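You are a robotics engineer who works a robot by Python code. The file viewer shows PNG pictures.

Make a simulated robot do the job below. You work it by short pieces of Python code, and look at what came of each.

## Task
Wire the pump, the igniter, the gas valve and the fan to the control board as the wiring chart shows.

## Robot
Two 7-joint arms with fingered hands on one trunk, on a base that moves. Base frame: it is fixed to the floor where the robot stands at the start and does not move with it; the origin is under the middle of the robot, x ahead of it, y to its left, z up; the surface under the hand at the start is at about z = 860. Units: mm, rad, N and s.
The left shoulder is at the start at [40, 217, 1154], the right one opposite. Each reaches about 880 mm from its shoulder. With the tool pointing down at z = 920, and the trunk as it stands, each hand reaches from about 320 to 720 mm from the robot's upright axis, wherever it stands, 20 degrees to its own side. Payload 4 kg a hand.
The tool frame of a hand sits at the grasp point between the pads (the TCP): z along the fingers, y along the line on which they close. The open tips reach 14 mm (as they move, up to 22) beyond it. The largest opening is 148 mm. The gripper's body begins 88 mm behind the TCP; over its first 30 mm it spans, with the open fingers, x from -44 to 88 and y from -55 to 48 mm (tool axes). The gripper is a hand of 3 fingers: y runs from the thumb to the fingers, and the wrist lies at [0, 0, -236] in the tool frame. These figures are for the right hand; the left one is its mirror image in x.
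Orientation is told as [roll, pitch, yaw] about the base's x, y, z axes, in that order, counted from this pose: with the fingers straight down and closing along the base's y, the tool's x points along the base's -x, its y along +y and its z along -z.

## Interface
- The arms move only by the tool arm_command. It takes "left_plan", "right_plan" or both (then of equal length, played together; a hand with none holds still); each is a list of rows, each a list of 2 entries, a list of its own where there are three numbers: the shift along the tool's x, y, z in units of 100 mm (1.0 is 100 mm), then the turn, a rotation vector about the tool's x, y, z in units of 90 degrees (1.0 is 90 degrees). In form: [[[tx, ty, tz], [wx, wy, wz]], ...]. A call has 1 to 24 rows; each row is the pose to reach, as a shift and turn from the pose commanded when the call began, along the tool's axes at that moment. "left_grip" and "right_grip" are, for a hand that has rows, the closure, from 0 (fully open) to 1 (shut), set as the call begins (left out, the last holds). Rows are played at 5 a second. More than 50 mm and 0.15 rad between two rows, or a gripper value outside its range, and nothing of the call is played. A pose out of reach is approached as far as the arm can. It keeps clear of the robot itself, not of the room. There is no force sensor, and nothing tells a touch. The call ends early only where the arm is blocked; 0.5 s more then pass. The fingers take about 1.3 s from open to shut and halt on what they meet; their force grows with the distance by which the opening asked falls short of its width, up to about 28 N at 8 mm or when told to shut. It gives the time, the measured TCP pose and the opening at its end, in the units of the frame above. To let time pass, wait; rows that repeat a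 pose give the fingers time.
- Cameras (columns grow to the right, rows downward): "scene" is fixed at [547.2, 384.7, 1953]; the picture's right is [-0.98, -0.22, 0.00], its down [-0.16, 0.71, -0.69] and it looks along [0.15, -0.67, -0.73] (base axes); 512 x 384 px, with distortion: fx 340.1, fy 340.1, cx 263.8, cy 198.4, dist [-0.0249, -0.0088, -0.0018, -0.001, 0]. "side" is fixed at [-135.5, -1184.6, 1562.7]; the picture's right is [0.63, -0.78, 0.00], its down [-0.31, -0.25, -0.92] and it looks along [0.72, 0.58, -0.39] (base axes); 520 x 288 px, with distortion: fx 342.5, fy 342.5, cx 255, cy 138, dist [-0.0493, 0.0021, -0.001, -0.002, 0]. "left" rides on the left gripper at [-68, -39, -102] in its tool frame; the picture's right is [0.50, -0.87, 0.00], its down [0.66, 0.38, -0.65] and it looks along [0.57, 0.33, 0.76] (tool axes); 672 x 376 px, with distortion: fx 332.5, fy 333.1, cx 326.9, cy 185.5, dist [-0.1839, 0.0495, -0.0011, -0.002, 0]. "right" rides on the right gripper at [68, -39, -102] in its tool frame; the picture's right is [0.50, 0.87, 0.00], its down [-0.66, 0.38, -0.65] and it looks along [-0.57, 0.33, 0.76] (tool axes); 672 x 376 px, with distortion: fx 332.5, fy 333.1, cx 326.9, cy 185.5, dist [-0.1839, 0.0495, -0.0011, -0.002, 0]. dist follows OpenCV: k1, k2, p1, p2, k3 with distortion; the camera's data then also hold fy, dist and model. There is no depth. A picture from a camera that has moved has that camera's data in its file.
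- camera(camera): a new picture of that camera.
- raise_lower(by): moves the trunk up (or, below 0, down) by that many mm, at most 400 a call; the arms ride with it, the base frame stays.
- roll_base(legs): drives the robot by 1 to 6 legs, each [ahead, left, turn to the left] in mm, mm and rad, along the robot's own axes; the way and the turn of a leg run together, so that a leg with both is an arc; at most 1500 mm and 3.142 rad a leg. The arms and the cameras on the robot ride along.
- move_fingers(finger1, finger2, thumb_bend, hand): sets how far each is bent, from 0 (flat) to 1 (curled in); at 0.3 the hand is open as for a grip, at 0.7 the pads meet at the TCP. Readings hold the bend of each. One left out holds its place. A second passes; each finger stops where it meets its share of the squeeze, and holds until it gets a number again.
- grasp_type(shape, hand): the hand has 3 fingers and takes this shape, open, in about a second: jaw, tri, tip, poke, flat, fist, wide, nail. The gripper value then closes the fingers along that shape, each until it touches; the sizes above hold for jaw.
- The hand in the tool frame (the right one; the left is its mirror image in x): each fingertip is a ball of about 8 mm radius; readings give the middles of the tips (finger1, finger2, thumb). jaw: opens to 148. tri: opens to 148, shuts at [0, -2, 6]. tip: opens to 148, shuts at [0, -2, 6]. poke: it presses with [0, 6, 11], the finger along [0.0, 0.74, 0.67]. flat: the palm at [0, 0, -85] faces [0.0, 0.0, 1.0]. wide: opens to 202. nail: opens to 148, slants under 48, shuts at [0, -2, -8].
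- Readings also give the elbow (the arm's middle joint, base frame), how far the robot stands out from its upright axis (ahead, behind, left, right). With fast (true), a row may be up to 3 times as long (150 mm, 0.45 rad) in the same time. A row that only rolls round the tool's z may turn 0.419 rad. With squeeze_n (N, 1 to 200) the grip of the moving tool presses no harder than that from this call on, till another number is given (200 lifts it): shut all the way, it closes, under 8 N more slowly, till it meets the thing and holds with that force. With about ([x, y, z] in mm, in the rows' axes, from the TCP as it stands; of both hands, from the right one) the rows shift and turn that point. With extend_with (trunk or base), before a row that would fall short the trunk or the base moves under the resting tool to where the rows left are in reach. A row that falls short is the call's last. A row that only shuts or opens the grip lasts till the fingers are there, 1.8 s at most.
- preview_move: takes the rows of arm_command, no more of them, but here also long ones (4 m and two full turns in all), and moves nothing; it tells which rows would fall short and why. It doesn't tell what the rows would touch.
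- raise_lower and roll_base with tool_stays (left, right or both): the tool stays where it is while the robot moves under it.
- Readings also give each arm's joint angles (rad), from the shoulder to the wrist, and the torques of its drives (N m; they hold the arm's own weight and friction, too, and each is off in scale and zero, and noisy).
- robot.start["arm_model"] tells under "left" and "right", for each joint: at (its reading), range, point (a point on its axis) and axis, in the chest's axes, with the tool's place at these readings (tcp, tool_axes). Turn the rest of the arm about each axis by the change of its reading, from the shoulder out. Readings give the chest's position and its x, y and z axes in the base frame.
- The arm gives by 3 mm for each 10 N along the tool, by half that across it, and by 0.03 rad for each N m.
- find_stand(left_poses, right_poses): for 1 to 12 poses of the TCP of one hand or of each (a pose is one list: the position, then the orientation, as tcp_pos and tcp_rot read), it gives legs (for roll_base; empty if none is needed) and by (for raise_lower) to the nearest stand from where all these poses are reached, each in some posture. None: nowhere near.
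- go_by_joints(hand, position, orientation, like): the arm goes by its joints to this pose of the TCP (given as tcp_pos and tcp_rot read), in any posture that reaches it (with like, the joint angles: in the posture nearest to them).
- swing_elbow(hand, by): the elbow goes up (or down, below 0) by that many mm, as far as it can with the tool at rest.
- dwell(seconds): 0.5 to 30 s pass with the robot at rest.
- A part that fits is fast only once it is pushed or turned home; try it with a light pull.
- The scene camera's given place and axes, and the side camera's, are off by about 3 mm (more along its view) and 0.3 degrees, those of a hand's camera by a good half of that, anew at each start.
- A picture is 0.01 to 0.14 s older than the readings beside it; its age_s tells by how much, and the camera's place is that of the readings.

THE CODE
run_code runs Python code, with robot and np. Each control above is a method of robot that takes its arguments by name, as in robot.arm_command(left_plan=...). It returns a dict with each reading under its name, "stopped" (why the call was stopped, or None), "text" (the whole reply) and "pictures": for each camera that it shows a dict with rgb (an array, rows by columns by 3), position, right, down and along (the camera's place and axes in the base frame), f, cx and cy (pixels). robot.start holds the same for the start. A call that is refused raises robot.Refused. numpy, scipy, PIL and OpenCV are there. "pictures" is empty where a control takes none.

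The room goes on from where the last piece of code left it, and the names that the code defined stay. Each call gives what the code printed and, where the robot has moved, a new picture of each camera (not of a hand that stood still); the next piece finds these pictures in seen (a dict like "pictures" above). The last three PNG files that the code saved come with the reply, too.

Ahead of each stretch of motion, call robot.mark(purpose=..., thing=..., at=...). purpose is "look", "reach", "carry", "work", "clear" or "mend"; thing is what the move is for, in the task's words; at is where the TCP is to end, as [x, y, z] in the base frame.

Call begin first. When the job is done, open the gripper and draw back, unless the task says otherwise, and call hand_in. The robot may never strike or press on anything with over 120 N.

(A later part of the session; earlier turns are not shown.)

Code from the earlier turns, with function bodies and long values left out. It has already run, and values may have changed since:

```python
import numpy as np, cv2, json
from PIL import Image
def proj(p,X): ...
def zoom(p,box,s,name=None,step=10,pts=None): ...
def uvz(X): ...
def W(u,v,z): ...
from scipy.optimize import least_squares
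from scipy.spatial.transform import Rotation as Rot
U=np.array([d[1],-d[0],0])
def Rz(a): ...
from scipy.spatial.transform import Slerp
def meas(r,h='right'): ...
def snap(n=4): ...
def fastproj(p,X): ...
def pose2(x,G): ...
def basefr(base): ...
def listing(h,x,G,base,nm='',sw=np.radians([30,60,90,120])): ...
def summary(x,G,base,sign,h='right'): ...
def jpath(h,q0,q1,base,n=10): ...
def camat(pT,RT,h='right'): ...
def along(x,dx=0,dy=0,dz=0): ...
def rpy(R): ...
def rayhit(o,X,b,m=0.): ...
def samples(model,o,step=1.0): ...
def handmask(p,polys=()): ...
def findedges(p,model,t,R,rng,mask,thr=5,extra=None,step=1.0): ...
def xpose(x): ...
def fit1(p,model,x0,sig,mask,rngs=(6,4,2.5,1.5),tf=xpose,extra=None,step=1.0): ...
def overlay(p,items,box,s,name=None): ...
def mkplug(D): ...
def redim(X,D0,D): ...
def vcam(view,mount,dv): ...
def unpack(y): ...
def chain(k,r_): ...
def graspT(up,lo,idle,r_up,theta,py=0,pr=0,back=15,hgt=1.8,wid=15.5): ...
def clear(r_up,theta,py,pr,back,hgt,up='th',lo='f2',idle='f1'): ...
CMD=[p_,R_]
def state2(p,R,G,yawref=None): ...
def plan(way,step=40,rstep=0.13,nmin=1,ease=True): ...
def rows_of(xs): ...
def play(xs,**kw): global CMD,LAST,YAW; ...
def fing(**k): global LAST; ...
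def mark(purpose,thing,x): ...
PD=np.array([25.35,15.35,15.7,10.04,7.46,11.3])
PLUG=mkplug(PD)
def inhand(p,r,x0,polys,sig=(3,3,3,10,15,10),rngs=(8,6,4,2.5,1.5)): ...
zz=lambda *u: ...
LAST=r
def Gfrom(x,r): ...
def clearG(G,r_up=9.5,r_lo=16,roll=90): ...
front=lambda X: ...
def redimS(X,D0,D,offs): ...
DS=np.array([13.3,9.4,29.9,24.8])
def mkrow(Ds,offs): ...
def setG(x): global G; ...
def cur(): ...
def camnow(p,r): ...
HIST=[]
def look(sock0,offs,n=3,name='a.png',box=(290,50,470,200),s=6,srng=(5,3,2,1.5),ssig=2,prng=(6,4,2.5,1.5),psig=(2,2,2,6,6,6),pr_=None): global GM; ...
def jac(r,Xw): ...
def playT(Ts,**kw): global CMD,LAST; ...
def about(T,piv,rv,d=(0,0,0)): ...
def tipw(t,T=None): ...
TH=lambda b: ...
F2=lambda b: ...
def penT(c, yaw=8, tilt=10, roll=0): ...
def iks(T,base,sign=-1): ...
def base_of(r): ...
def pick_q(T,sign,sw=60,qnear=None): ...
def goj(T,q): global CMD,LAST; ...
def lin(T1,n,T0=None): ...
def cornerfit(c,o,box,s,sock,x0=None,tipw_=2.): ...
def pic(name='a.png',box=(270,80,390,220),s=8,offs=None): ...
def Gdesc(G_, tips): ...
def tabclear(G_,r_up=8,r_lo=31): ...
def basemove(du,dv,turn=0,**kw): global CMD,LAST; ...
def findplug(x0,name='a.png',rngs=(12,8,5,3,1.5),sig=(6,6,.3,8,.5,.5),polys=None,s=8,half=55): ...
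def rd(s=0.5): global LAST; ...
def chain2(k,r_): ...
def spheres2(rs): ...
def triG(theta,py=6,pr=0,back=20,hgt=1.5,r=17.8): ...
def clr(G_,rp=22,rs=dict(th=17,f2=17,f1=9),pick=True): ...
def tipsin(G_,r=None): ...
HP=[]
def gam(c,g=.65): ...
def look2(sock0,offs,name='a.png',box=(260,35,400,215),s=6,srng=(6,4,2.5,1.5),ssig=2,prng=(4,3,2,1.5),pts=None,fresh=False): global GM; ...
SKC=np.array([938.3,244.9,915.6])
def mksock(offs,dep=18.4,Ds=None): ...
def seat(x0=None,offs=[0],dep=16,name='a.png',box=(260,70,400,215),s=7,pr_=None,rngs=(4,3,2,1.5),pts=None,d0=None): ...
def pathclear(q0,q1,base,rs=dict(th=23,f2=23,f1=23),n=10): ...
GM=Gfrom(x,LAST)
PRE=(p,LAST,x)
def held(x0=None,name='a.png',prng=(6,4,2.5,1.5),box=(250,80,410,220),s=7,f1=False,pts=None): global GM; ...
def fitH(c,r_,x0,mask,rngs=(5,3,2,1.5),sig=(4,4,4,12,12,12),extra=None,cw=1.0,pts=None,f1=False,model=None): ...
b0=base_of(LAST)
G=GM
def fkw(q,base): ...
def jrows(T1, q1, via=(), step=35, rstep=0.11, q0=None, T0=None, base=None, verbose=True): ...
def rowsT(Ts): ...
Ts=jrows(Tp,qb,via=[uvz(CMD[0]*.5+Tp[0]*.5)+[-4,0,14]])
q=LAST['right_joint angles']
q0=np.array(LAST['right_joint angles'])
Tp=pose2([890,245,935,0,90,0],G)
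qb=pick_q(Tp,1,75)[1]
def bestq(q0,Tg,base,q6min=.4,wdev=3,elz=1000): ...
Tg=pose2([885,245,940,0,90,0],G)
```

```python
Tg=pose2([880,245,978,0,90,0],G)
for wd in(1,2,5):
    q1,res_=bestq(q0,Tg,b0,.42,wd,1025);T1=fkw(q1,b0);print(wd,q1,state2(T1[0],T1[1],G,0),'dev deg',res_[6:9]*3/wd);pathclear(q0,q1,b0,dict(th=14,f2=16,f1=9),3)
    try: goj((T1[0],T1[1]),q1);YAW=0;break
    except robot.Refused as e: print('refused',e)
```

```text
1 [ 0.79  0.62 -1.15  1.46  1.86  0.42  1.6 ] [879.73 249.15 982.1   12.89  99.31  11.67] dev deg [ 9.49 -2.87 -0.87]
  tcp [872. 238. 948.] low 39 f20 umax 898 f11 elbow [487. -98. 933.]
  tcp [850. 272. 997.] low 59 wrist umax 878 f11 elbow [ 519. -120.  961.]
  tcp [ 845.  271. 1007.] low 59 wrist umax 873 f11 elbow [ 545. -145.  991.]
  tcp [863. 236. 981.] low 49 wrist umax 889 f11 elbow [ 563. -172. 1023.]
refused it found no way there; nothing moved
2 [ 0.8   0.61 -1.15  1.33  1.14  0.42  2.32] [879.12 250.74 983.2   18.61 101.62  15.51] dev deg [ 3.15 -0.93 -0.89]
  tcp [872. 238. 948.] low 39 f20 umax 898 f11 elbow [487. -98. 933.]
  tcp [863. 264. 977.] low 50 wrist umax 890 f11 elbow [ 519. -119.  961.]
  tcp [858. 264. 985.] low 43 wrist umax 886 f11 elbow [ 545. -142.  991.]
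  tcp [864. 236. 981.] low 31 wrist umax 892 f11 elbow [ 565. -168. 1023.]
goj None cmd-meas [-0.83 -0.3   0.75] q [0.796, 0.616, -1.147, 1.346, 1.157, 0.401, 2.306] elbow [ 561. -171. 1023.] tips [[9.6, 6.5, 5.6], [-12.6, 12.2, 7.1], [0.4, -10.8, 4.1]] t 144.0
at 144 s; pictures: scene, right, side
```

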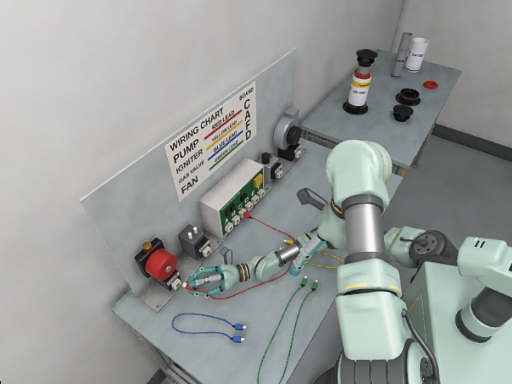

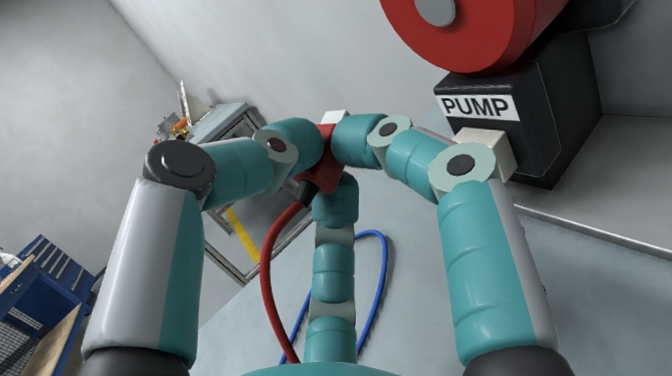

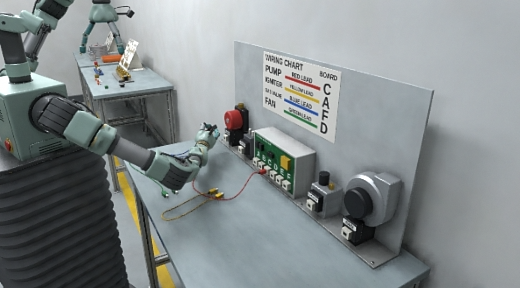

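```python
YAW=18
play(plan([[886,247,962,5,96,9],[897,245,930,0,90,1],[903,245,920,0,90,0]],step=25,rstep=.1))
def look2(sock0,offs,name='a.png',box=(270,45,410,215),s=6,srng=(6,4,2.5,1.5),ssig=2,prng=(4,3,2,1.5),pts=None,fresh=False,dep=16,rs=.5):
    global GM
    if fresh: rd()
    p,_=snap(3);r_=LAST;c=camnow(p,r_);m=handmask(p,HP);xg=state2(*meas(r_),GM,YAW);us=sock0[0]
    x,i=fitH(c,r_,xg,m,prng,sig=(2,2,2,4,4,4),extra=lambda X:X@U<us-1.0,pts=pts)
    t,R=xpose(x);o=R.T@(c['position']-t)
    def ex(X):
        Y=(X-t)@R;return ~rayhit(o,Y,PLUG[0],1.)&~rayhit(o,Y,PLUG[1],1.)
    xs,j=fit1(c,mksock(offs,dep),list(sock0[:3])+[0,0,0],[ssig]*3+[rs]*3,m,srng,extra=ex)
    tip=uvz(t+R@[PD[3],0,0]);GM=Gfrom(x,r_)
    print('plug',x,i['n'],i['rms'],i['sd'],'\n handz',GM[1][:,2],'tips',*tipsin(GM),'\nsock',xs,j['n'],j['rms'],j['sd'],'\n tip-sock',tip-xs[:3],'face-sock',x[:3]-xs[:3])
    HIST.append((p,r_,x,xs))
    overlay(gam(c,.8),[(PLUG,xpose(x),(255,255,0)),(mksock(offs,dep),xpose(xs),(255,0,255))],box,s,name)
    return x,xs,c
x,xs,c=look2(SKC,[0],fresh=True,rs=2)
```

```text
cmd [903. 245. 920.   0.  90.   0.] meas [902.68 244.56 918.87   0.06  90.19  -0.1 ] 
  q [0.883, 0.552, -1.279, 1.466, 2.499, 0.764, 0.897] elbow [ 576. -143. 1031.] tips [[9.6, 6.5, 5.6], [-12.6, 12.2, 7.1], [0.3, -9.7, 3.7]] t 146.1
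bend [0.69, 0.64, 0.67] tips [[9.6, 6.5, 5.6], [-12.6, 12.2, 7.1], [0.3, -9.7, 3.7]] gap 25.6 t 146.6
plug [902.93 245.66 918.38   0.99  91.55  -0.45] 54 0.14 [0.25 0.33 0.28 0.7  1.14 0.43] 
 handz [ 0.83 -0.21 -0.52] tips [-9.   2.8 15.7] [-19.4 -12.9   2.4] [-17.4  12.7   2.1] 
sock [940.43 246.81 911.62   1.58   0.39  -1.29] 190 0.44 [0.25 0.2  0.2  0.28 0.22 0.24] 
 tip-sock [-27.47  -0.98   6.69] face-sock [-37.5   -1.15   6.77]
at 147 s; pictures: scene, right, side, a.png
```

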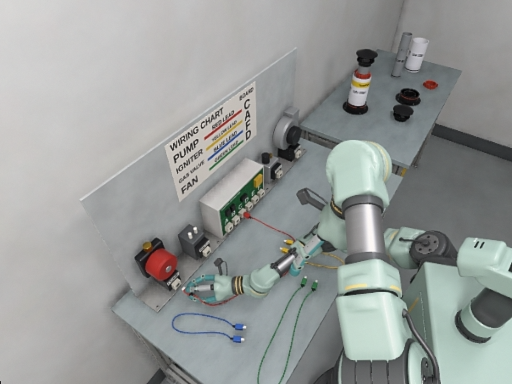

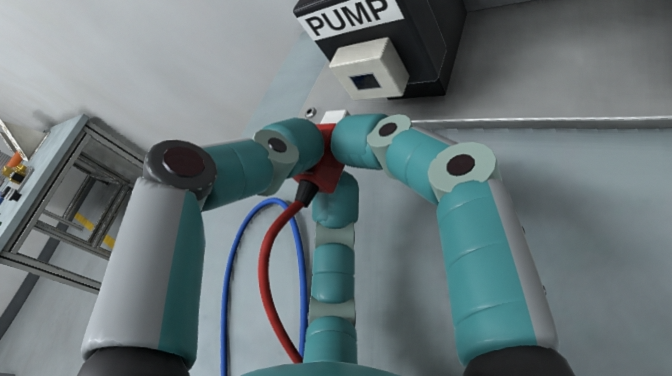

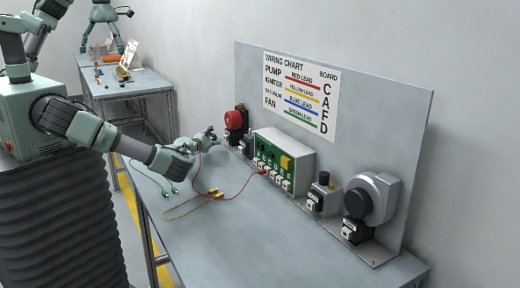

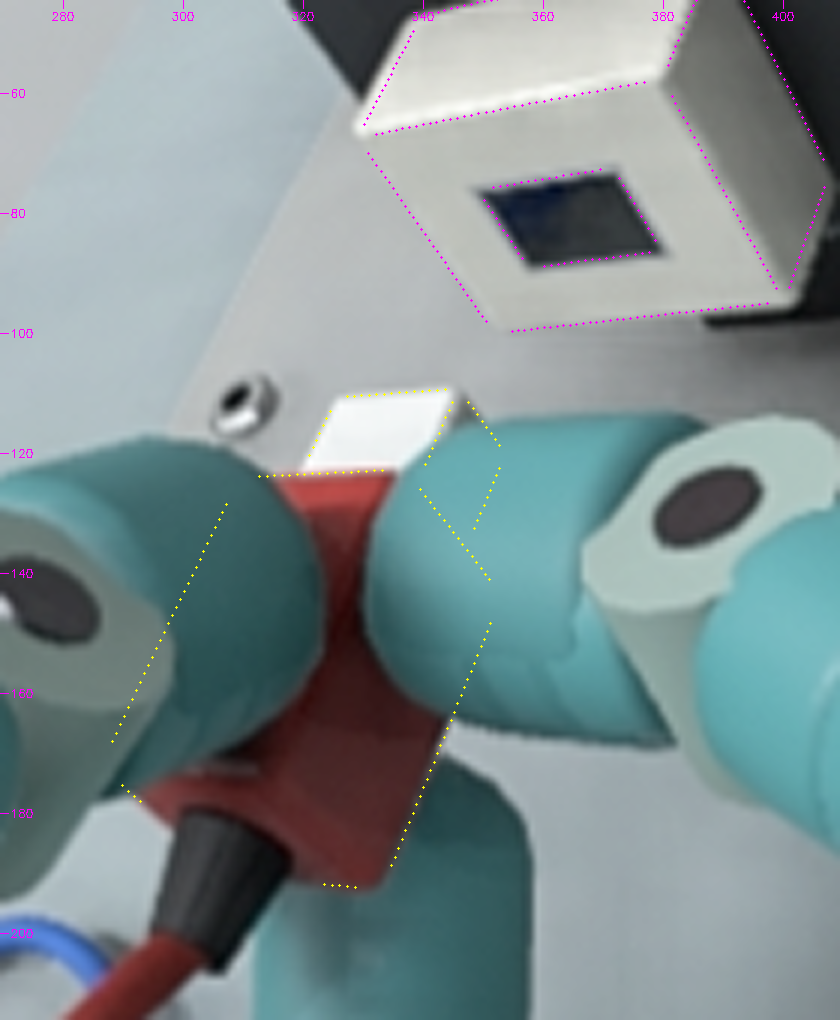

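```python
def mksock(offs,dep=16,Ds=None,crease=False):
    hw,hh,Hw,Hh=DS if Ds is None else Ds;m=[]
    for o in offs: m+=[dict(c=np.array([dep/2,o,0]),h=np.array([dep/2,Hw/2,Hh/2]),rho=0.8,crease=crease),dict(c=np.array([0,o,0.]),h=np.array([0,hw/2,hh/2]),rho=0,flat=True)]
    return m
vw=[(h[0],h[1]) for h in HIST if h[1]['time_s'] in (117.7,146.6)]+[PRE[:2]];print(len(vw))
D5=np.r_[DS,16.];xsv=[np.r_[SKC,0,0,0] for _ in vw]
for it in range(4):
    obs=[]
    for (p_,r_),xv in zip(vw,xsv):
        c_=camnow(p_,r_);m=handmask(p_,[]);M=mksock([0],D5[4],D5[:4]);X,e,n=findedges(c_,M,*xpose(xv),(6,4,2.5,1.5)[it],m)
        obs.append((c_,X,e,n))
    def resc(X,Dn):
        Y=X.copy();hole=(abs(X[:,1])<8)&(abs(X[:,2])<6)
        Y[hole,1]*=Dn[0]/D5[0];Y[hole,2]*=Dn[1]/D5[1];Y[~hole,1]*=Dn[2]/D5[2];Y[~hole,2]*=Dn[3]/D5[3];Y[~hole,0]*=Dn[4]/D5[4];return Y
    def f(y):
        o=[(y[:5]-np.r_[DS,16])/[1,1,1,1,2]]
        for k,(c_,X,e,n) in enumerate(obs):
            xv=y[8+6*k:14+6*k];t,R=xpose(xv);d=((fastproj(c_,t+resc(X,y[:5])@R.T)-e)*n).sum(1)/.7;o+=[np.sign(d)*np.sqrt(np.log1p(d*d)),(xv[:3]-y[5:8])/.5,xv[3:]/.3]
        return np.concatenate(o)
    s_=least_squares(f,np.r_[D5,SKC,np.concatenate(xsv)]);D5=s_.x[:5];xsv=list(s_.x[8:].reshape(-1,6));print(D5,s_.x[5:8],[len(o[1]) for o in obs],s_.cost)
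print(np.array(xsv))
ims=[]
for (c_,X,e,n),xv in zip(obs,xsv):
    u=proj(c_,W(*xv[:3]))[0].astype(int);ims.append(overlay(c_,[(mksock([0],D5[4],D5[:4]),xpose(xv),(255,0,255))],(u[0]-42,u[1]-48,u[0]+48,u[1]+42),5))
Image.fromarray(np.hstack(ims)).save('a.png')
```

```text
3
[13.51  9.45 30.2  25.82 14.38] [938.86 245.29 914.2 ] [162, 142, 93] 61.186535891701006
[13.49  9.48 30.27 25.79 14.38] [938.92 245.31 914.14] [162, 155, 99] 39.656420306101246
[13.5   9.48 30.27 25.79 14.38] [938.92 245.31 914.14] [162, 156, 99] 40.15252154567725
[13.5   9.48 30.27 25.79 14.38] [938.92 245.31 914.14] [162, 156, 99] 40.111244632514065
[[939.78 245.28 915.23  -0.22   0.15   0.34]
 [938.55 245.1  913.32  -0.12   0.03   0.4 ]
 [938.42 245.56 913.88   0.26  -0.1    0.18]]
at 147 s; pictures: a.png
```

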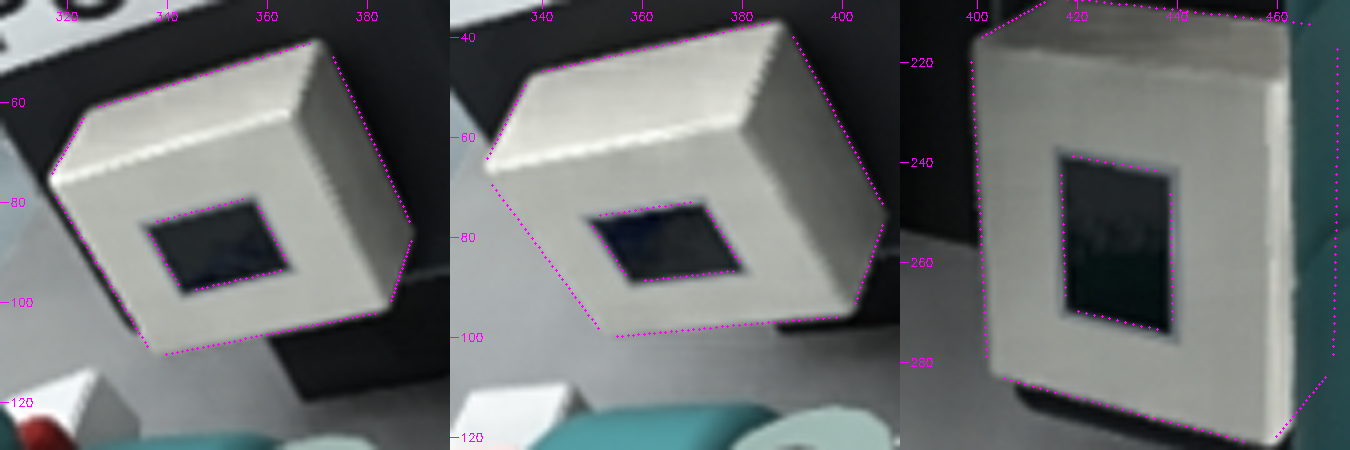

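```python
DS=np.array([13.5,9.5,30.2,25.8]);DEP=14.4
SKC=np.array([938.5,245.1,913.5]);mark('work','red lead, pump end',np.r_[SKC,0,90,0])
setG(x);xt=np.r_[SKC+[-14,0.2,0],0,90,0]
play(plan([xt+[-7,0,0.6,0,0,0],xt],step=10))
x,xs,c=look2(SKC,[0],fresh=True,ssig=1,rs=.25,dep=DEP,box=(280,65,410,205),s=7)
```

```text
cmd [924.5 245.3 913.5   0.   90.    0. ] meas [923.88 244.95 913.8    0.02  89.84   0.11] 
  q [0.908, 0.517, -1.283, 1.368, 2.513, 0.723, 0.894] elbow [ 579. -127. 1032.] tips [[9.6, 6.5, 5.6], [-12.6, 12.2, 7.1], [0.3, -9.7, 3.7]] t 147.7
bend [0.69, 0.64, 0.67] tips [[9.6, 6.5, 5.6], [-12.6, 12.2, 7.1], [0.3, -9.7, 3.7]] gap 25.6 t 148.2
plug [924.35 245.15 914.93  -0.06  89.     0.48] 52 0.19 [0.26 0.33 0.29 0.68 1.27 0.46] 
 handz [ 0.83 -0.21 -0.52] tips [-9.   2.6 15.8] [-19.5 -12.8   2.4] [-17.3  12.7   2.3] 
sock [938.01 243.72 915.1   -0.1   -0.03   0.17] 93 0.34 [0.25 0.2  0.21 0.21 0.2  0.23] 
 tip-sock [-3.62  1.42 -0.09] face-sock [-13.66   1.43  -0.17]
at 148 s; pictures: scene, right, side, a.png
```

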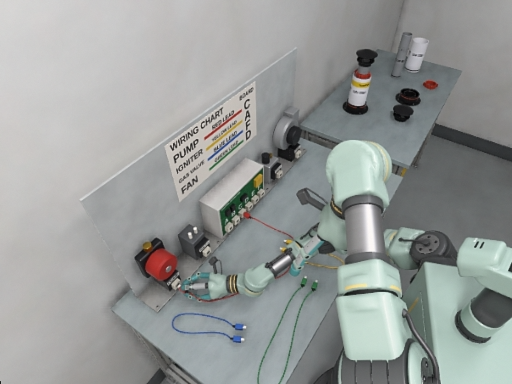

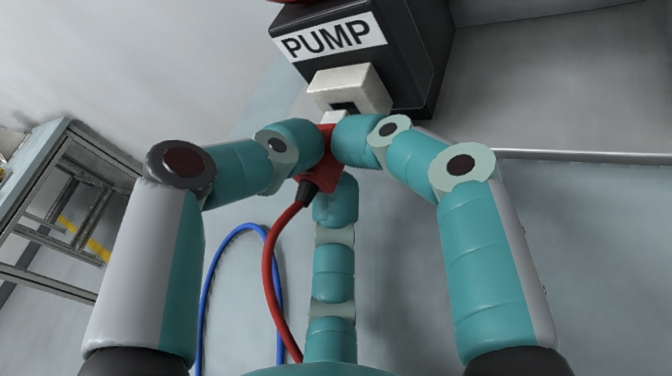

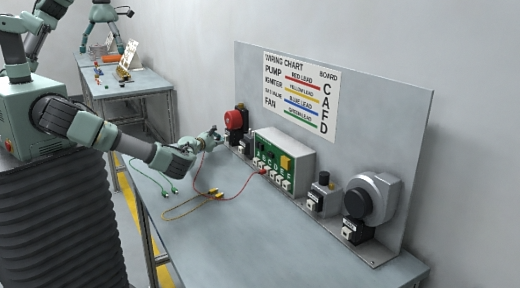

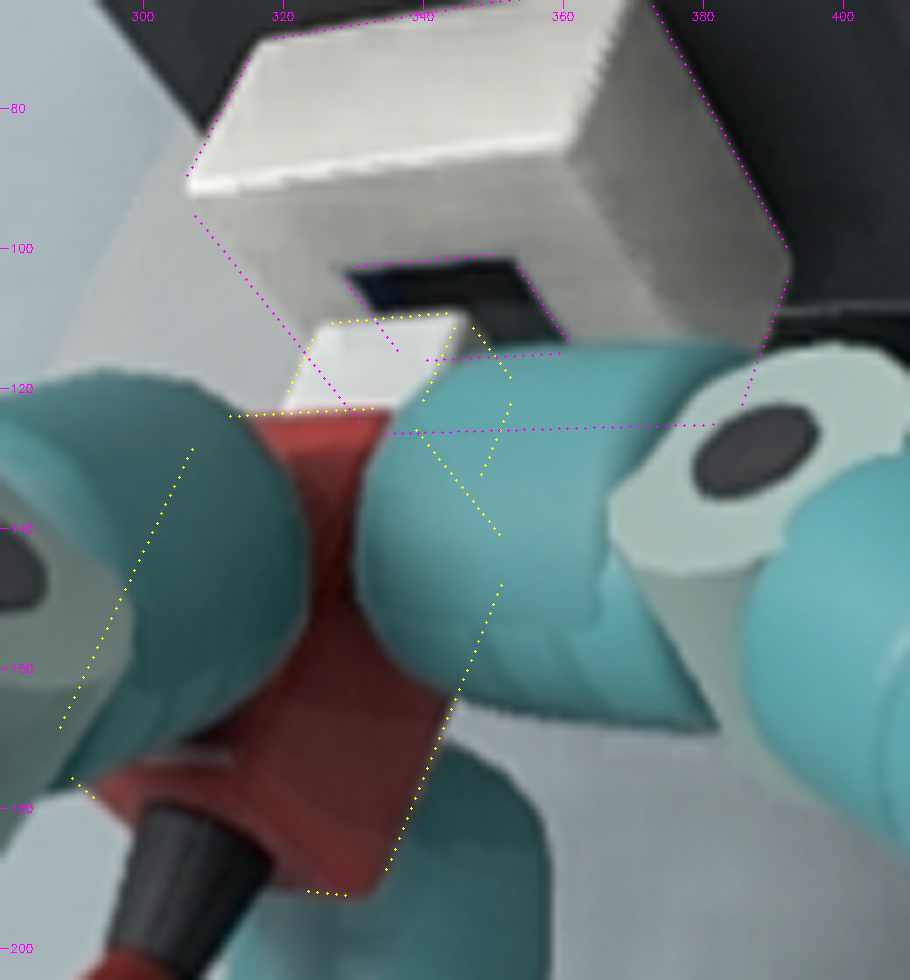

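```python
x0_=cur();play([x0_+[1.5,-.9,-.4,0,.5,0],x0_+[3.6,-.9,-.4,0,.5,0]])
x,xs,c=look2(xs[:3]+[.2,.5,-.5],[0],fresh=True,ssig=1,rs=.25,dep=DEP,box=(290,70,400,150),s=9)
zoom(gam(c,.8),(300,85,380,135),12,'b.png');
```

```text
cmd [928.1 244.4 913.1   0.   90.5   0. ] meas [928.19 244.54 912.27  -0.06  90.33  -0.47] 
  q [0.906, 0.517, -1.276, 1.353, 2.52, 0.702, 0.908] elbow [ 580. -127. 1038.] tips [[9.6, 6.5, 5.6], [-12.6, 12.2, 7.1], [0.3, -9.7, 3.7]] t 149.0
bend [0.69, 0.64, 0.67] tips [[9.6, 6.5, 5.6], [-12.6, 12.2, 7.1], [0.3, -9.7, 3.7]] gap 25.6 t 149.5
plug [928.69 245.23 913.69   0.13  89.08   0.08] 29 0.11 [0.33 0.63 0.63 2.13 2.73 2.05] 
 handz [ 0.83 -0.2  -0.52] tips [-9.1  2.6 15.9] [-19.6 -12.7   2.4] [-17.3  12.8   2.5] 
sock [939.01 245.51 914.56  -0.13  -0.09   0.15] 86 0.41 [0.28 0.25 0.24 0.22 0.2  0.23] 
 tip-sock [-0.29 -0.26 -0.86] face-sock [-10.33  -0.29  -0.88]
at 149 s; pictures: scene, side, a.png, b.png
```

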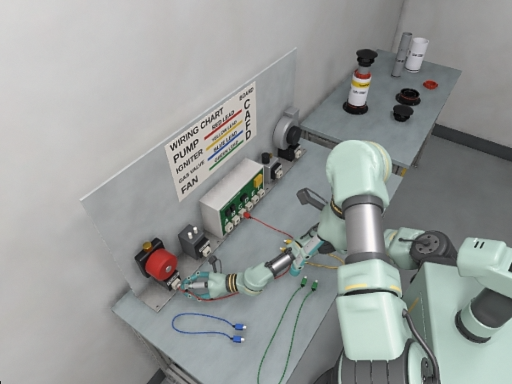

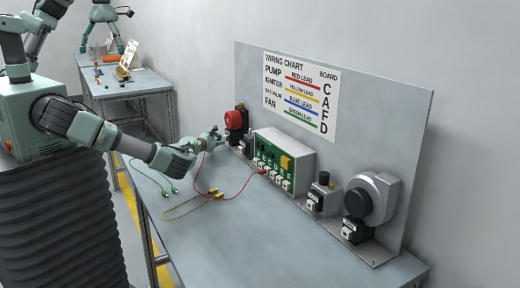

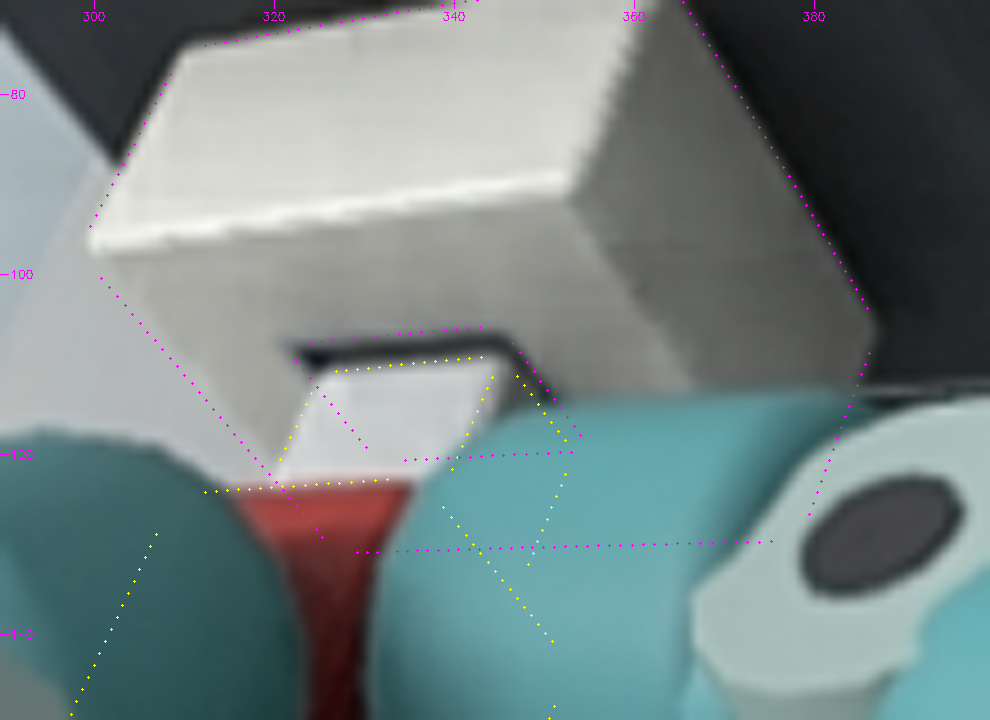

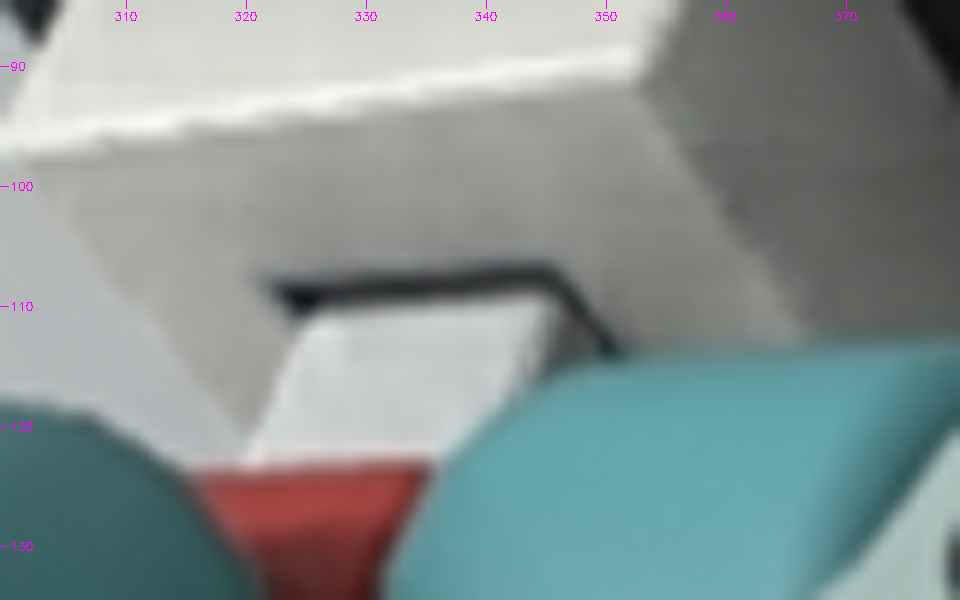

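```python
x0_=cur();play([x0_+[0.2,.3,.9,0,.3,0],x0_+[2,.3,.9,0,.3,0],x0_+[4.3,.3,.9,0,.3,0]])
rd();SKC=np.array([938.7,245.1,914.4])
def seat(offs=[0],name='a.png',box=(280,70,410,205),s=7,pr_=None,rngs=(4,3,2,1.5),pts=None,d0=None,ov=True):
    p,r_=(snap(3)[0],LAST) if pr_ is None else pr_
    c=camnow(p,r_);m=handmask(p,HP)
    tt,RR=xpose(np.r_[SKC+[-3,0,0],0,90,0]);o=RR.T@(c['position']-tt)
    xs,j=fit1(c,mksock(offs,DEP),list(SKC)+[0,0,0],[.8,.8,.8,.25,.25,.25],m,(5,3,2,1.5),extra=lambda X:~rayhit(o,(X-tt)@RR,dict(c=np.array([-10.,0,0]),h=np.array([22,9.,9])),1.))
    ts,Rs=xpose(xs)
    def tf(y):
        R=Rs@Rz(np.radians(y[3]))@Rot.from_euler('xy',np.radians([y[4],-y[5]])).as_matrix();return ts+Rs@[0,y[1],y[2]]-R[:,0]*y[0],R
    y0=np.array([max(xs[0]-state2(*meas(r_),GM,0)[0],0) if d0 is None else d0,0,0,0,90,0.]);sig=np.array([3,.3,.3,4,2,4])
    if pts: y0=least_squares(lambda y:np.r_[np.concatenate([fastproj(c,(tf(y)[0]+tf(y)[1]@np.array(P_))[None])[0]-u for P_,u in pts])/.7,(y-y0)/sig],y0).x
    y,i=fit1(c,PLUG,y0,sig,m,rngs,tf=tf,step=.5,extra=lambda X:((X-ts)@Rs[:,0]<-1)|((X-tf(y0)[0])@Rs[:,0]<0.3))
    print('sock',xs[:3],j['n'],j['rms'],'\n gap,dv,dz,yaw,roll,pitch',y,i['n'],i['rms'],'sd',i['sd'])
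    t,R=tf(y);pm,Rm=meas(r_);Gs=(R.T@(pm-t),R.T@Rm);print(' tips',*tipsin(Gs,r_));HIST.append((p,r_,None,xs))
    overlay(gam(c,.75),[(PLUG,tf(y),(255,255,0)),(mksock(offs,DEP),xpose(xs),(255,0,255))],box,s,name);return y,xs,Gs
y,xs,Gs=seat()
```

```text
cmd [932.4 244.7 914.    0.   90.8   0. ] meas [930.89 244.12 913.59  -0.03  90.66   0.04] 
  q [0.902, 0.511, -1.264, 1.333, 2.508, 0.679, 0.923] elbow [ 583. -126. 1033.] tips [[8.9, 5.4, 4.4], [-14.0, 11.8, 6.9], [0.3, -9.7, 3.7]] t 150.5
bend [0.69, 0.64, 0.67] tips [[8.9, 5.4, 4.4], [-14.0, 11.8, 6.9], [0.3, -9.7, 3.7]] gap 26.0 t 151.0
sock [939.34 245.22 914.33] 69 0.29 
 gap,dv,dz,yaw,roll,pitch [ 8.71 -0.14 -0.07  0.89 90.7  -1.57] 25 0.23 sd [0.48 0.23 0.21 1.7  1.68 1.61]
 tips [-10.2   3.8  15.4] [-19.4 -13.4   1.5] [-17.1  12.5   2.1]
at 151 s; pictures: scene, side, a.png
```

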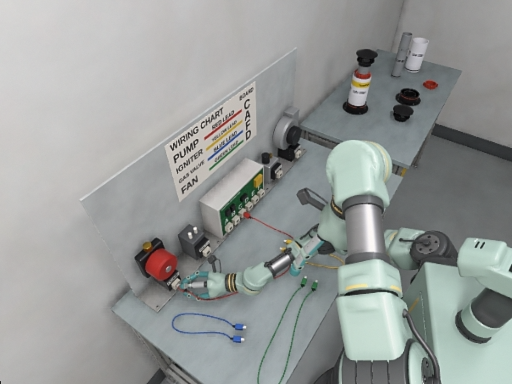

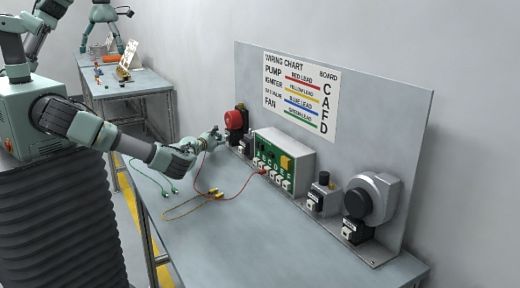

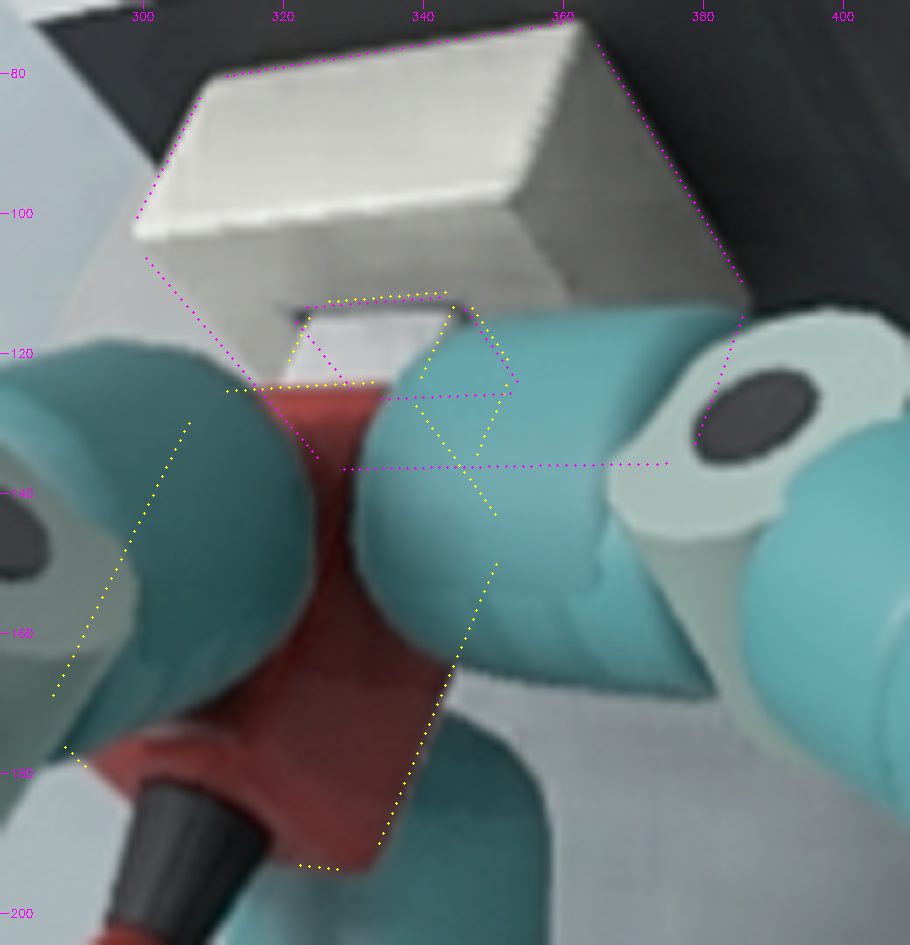

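```python
GM=Gs;x0_=cur();play([x0_+[1.5,0,-.4,0,0,0],x0_+[3,0,-.4,0,0,0]]);print(LAST['right_joint torques'])
y,xs,Gs=seat(d0=7)
```

```text
cmd [935.4 244.7 913.6   0.   90.8   0. ] meas [933.07 244.83 913.38   0.17  90.63   0.  ] 
  q [0.906, 0.508, -1.264, 1.321, 2.512, 0.668, 0.927] elbow [ 581. -125. 1034.] tips [[8.9, 5.4, 4.4], [-14.0, 11.8, 6.9], [0.4, -9.9, 3.2]] t 151.7
[22.3, 3.55, 6.06, 1.83, -0.61, 0.18, 0.07]
sock [939.31 245.61 914.24] 67 0.28 
 gap,dv,dz,yaw,roll,pitch [ 6.59 -0.04  0.05  0.27 90.54  0.97] 24 0.19 sd [0.34 0.23 0.21 1.46 1.66 1.56]
 tips [-9.9  4.2 15.6] [-20.  -12.5   1.8] [-16.9  13.6   2.7]
at 152 s; pictures: scene, side, a.png
```

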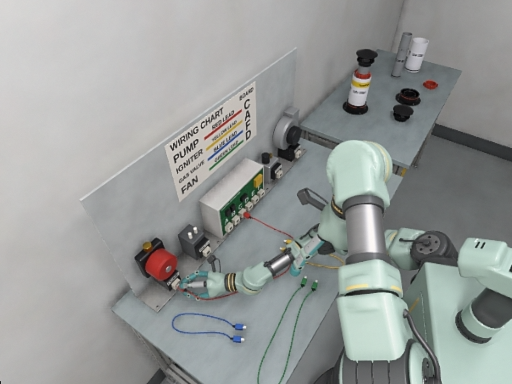

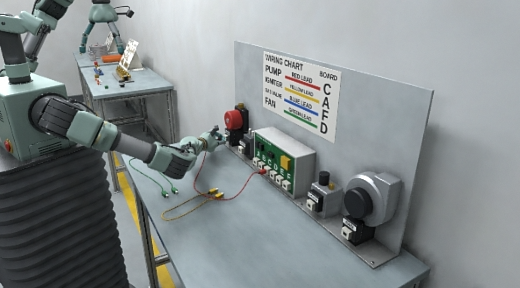

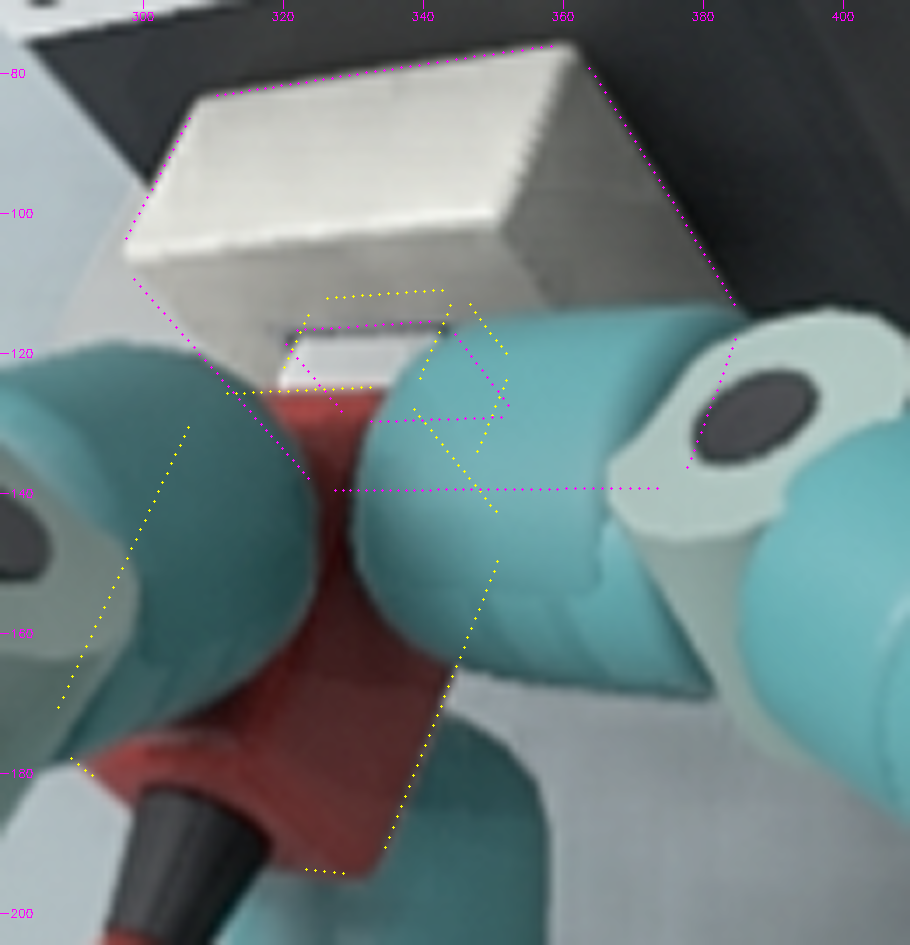

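```python
GM=Gs;x0_=cur();play([x0_+[2,-.1,0,0,0,0],x0_+[4,-.3,0,0,0,0],x0_+[6,-.5,0,0,0,0]]);print(LAST['right_joint torques'])
y,xs,Gs=seat(d0=3.5)
```

```text
cmd [941.4 244.2 913.6   0.   90.8   0. ] meas [939.27 244.39 915.24   0.25  90.68   0.16] 
  q [0.913, 0.501, -1.258, 1.293, 2.517, 0.644, 0.937] elbow [ 583. -122. 1037.] tips [[8.9, 5.4, 4.4], [-15.2, 11.6, 6.8], [-0.5, -8.6, 1.6]] t 152.9
[21.93, 2.8, 5.59, 2.02, -0.74, 0.1, 0.06]
sock [938.2  246.11 915.27] 52 0.12 
 gap,dv,dz,yaw,roll,pitch [ 4.53 -0.06 -0.07  3.12 90.03  2.72] 11 0.32 sd [0.38 0.27 0.29 2.5  1.98 2.34]
 tips [-5.3  5.1 16.1] [-15.9 -11.5   0.7] [-13.2  13.7   3.7]
at 153 s; pictures: scene, right, side, a.png
```

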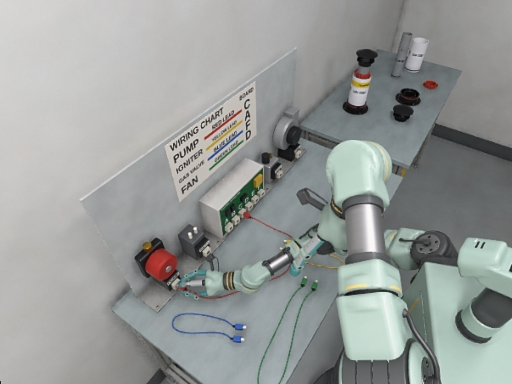

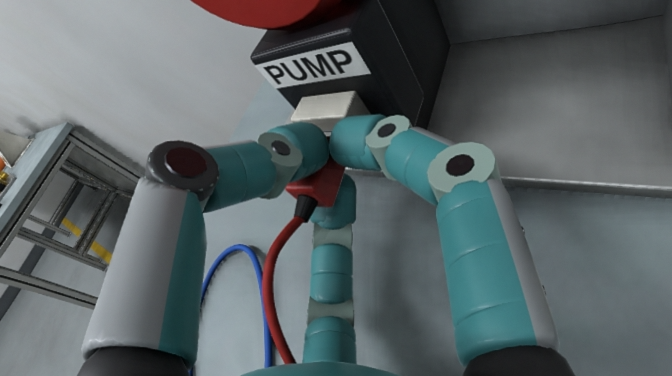

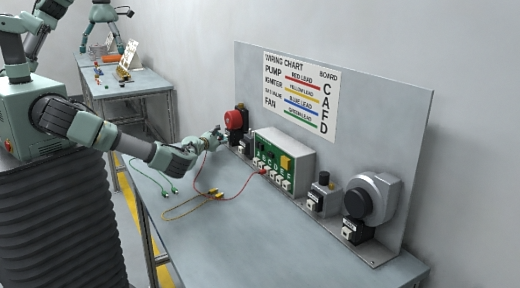

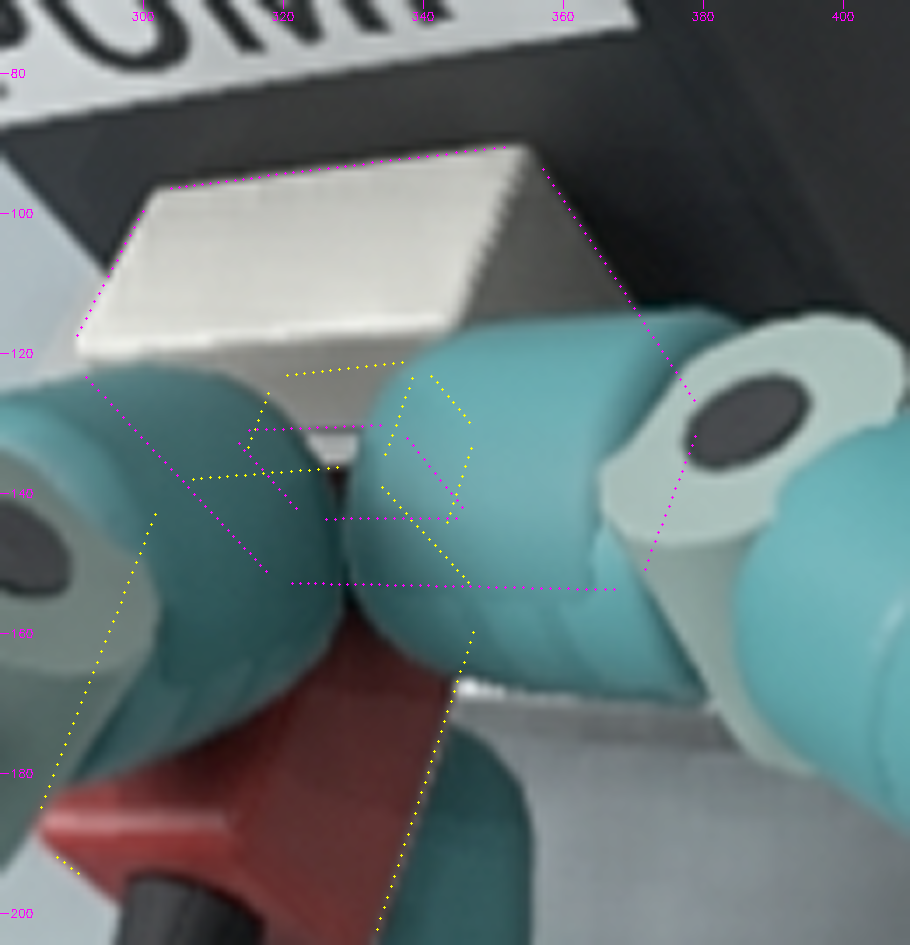

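```python
SKC=np.array([938.6,245.3,914.6])
xpl=np.r_[SKC+[-4.5,0,0],0,90,0]
GP=triG(80,py=8,pr=3,back=21,hgt=-7,r=15.5);print('handz',GP[1][:,2]);clr(GP,rs=dict(th=15.5,f2=15.5,f1=13),pick=False)
T0=(CMD[0]-W(2.0,0,-1.0),CMD[1]);Tp=pose2(xpl,GP);print(summary(xpl,GP,b0,1))
# fingertip clearance to the plug on the way, fingers open to r=24
nm,X,ra=spheres2(dict(th=24,f2=24,f1=24));t,R=xpose(xpl)
L=lin(Tp,5,T0)
for T in [T0]+L:
    Y=(T[0]+X@T[1].T-t)@R;d=np.linalg.norm(np.maximum(abs(Y-[-12.6,0,0])-[12.6,7.7,7.8],0),axis=1)-ra;dh=np.linalg.norm(np.maximum(abs(Y-[11.7,0,0])-[7.2,12.9,15.1],0),axis=1)-ra
    print('plug %.1f %s housing %.1f %s table %.1f'%(d.min(),nm[d.argmin()],dh.min(),nm[dh.argmin()],(Y[:,1]+54.5-ra).min()))
```

```text
handz [ 0.97 -0.15 -0.17]
{'TAB': '11.2 f20', 'WR': 32, 'OWNH': '9.3 f12', 'HOUS': '13.5 f12', 'BRD': '27.3 f12', 'P88': '26.9 f10'}
15:2.0,0.8,0.4 z938 | 30:2.1,0.9,0.5 z951 | 45:2.1,1.1,0.6 z973 | 60:2.2,1.2,0.7 z1000 | 75:2.3,1.3,0.9 z1032 | 90:2.4,1.4,1.0 z1066 | 105:2.5,1.4,1.1 z1101 q4=1.20
plug -0.5 f22 housing 3.7 f12 table 14.2
plug 0.6 f22 housing 4.2 f12 table 12.4
plug 1.7 f22 housing 5.7 f12 table 10.6
plug 2.8 f22 housing 7.9 f12 table 8.9
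plug 3.9 f22 housing 10.7 f12 table 7.1
plug 5.2 f22 housing 13.8 f12 table 5.3
at 153 s; pictures: none, as the robot has not moved
```

```python
playT([T0,T0]+L,right_grip=0.78);G=GP;GM=None;YAW=0
rd();print(LAST['right_joint angles'],state2(*meas(LAST),G,0))
y,xs,Gs=seat(d0=4.5,box=(260,70,400,215))
```

```text
cmd-meas [ 1.01 -0.68 -0.32] tips [[21.7, 12.1, 5.6], [-21.1, 12.4, 6.4], [0.4, -23.6, 6.3]] tau [19.51, -0.92, 4.25, 4.8, -0.97, -0.22, -0.02] t 154.9
bend [0.61, 0.62, 0.61] tips [[21.7, 12.1, 5.6], [-21.1, 12.4, 6.4], [0.4, -23.6, 6.3]] gap 41.9 t 155.5
[0.874, 0.291, -1.243, 1.229, 2.234, 1.248, 0.752] [932.93 245.83 914.67   0.05  90.04  -0.33]
sock [938.38 245.71 914.6 ] 62 0.11 
 gap,dv,dz,yaw,roll,pitch [ 3.47 -0.15 -0.18 -3.15 90.73  5.9 ] 120 0.37 sd [0.3  0.15 0.24 0.77 0.87 1.13]
 tips [-15.8   3.9  25.9] [-29.  -17.7  -8.6] [-18.7  22.9 -11. ]
at 156 s; pictures: scene, right, side, a.png
```

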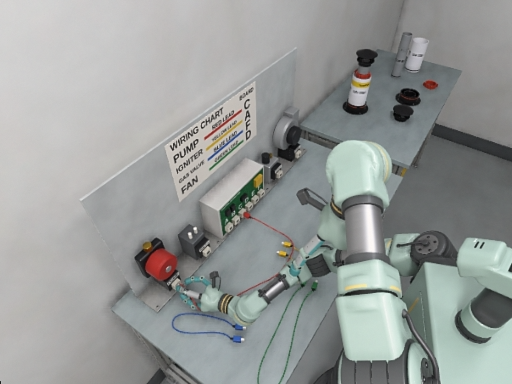

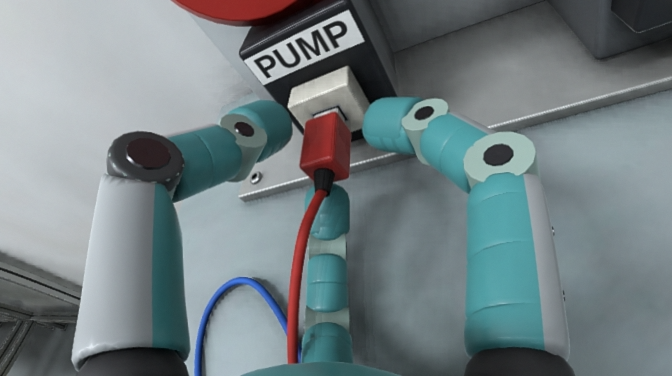

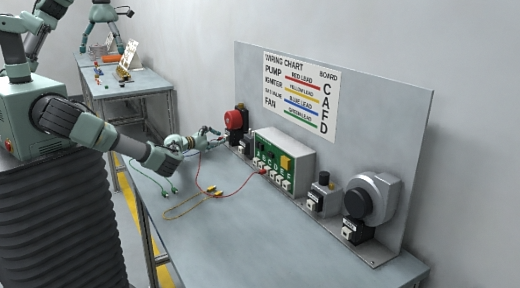

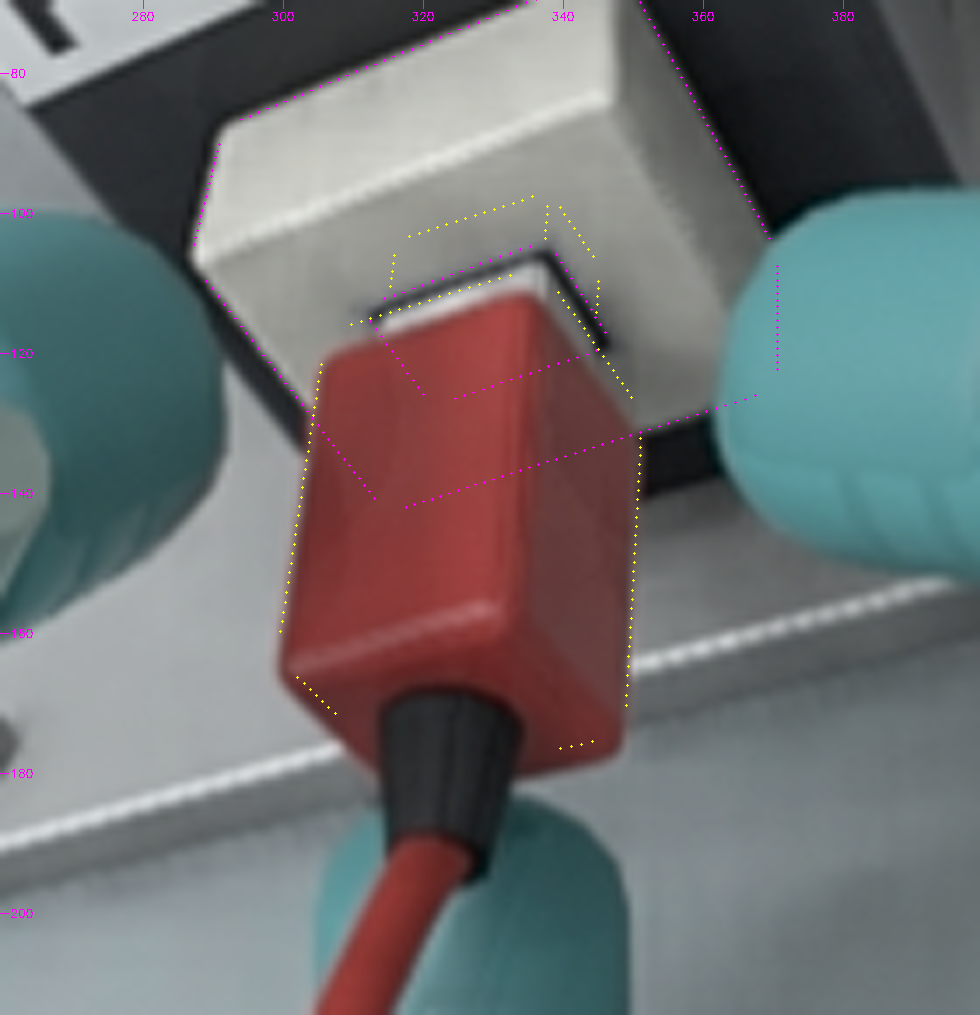

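```python
pts=[([-.3,7.3,-7.5],(305.5,120.5)),([-.3,7.3,7.5],(335,110.5)),([-25,7.3,-7.5],(299.5,166)),([-25,7.3,7.5],(331,156)),([-25,-7.3,7.5],(348.5,177))]
GM=G;y,xs,Gs=seat(d0=5.7,pr_=HIST[-1][:2],pts=pts,rngs=(2,1.5),box=(260,70,400,215))
print([tipw(f).round(1) for f in LAST['right_fingertips']])
```

```text
sock [938.38 245.71 914.6 ] 62 0.11 
 gap,dv,dz,yaw,roll,pitch [ 5.05  0.4  -0.46 -1.86 90.51  5.38] 139 0.33 sd [0.24 0.11 0.17 0.39 0.55 0.59]
 tips [-14.8   4.   26. ] [-27.  -17.7  -8.8] [-17.1  23.  -10.9]
[array([-21.1, -24.6,   1.4]), array([-30.1,  10.7, -21. ]), array([-24.1,  12.3,  20.5])]
at 156 s; pictures: a.png
```

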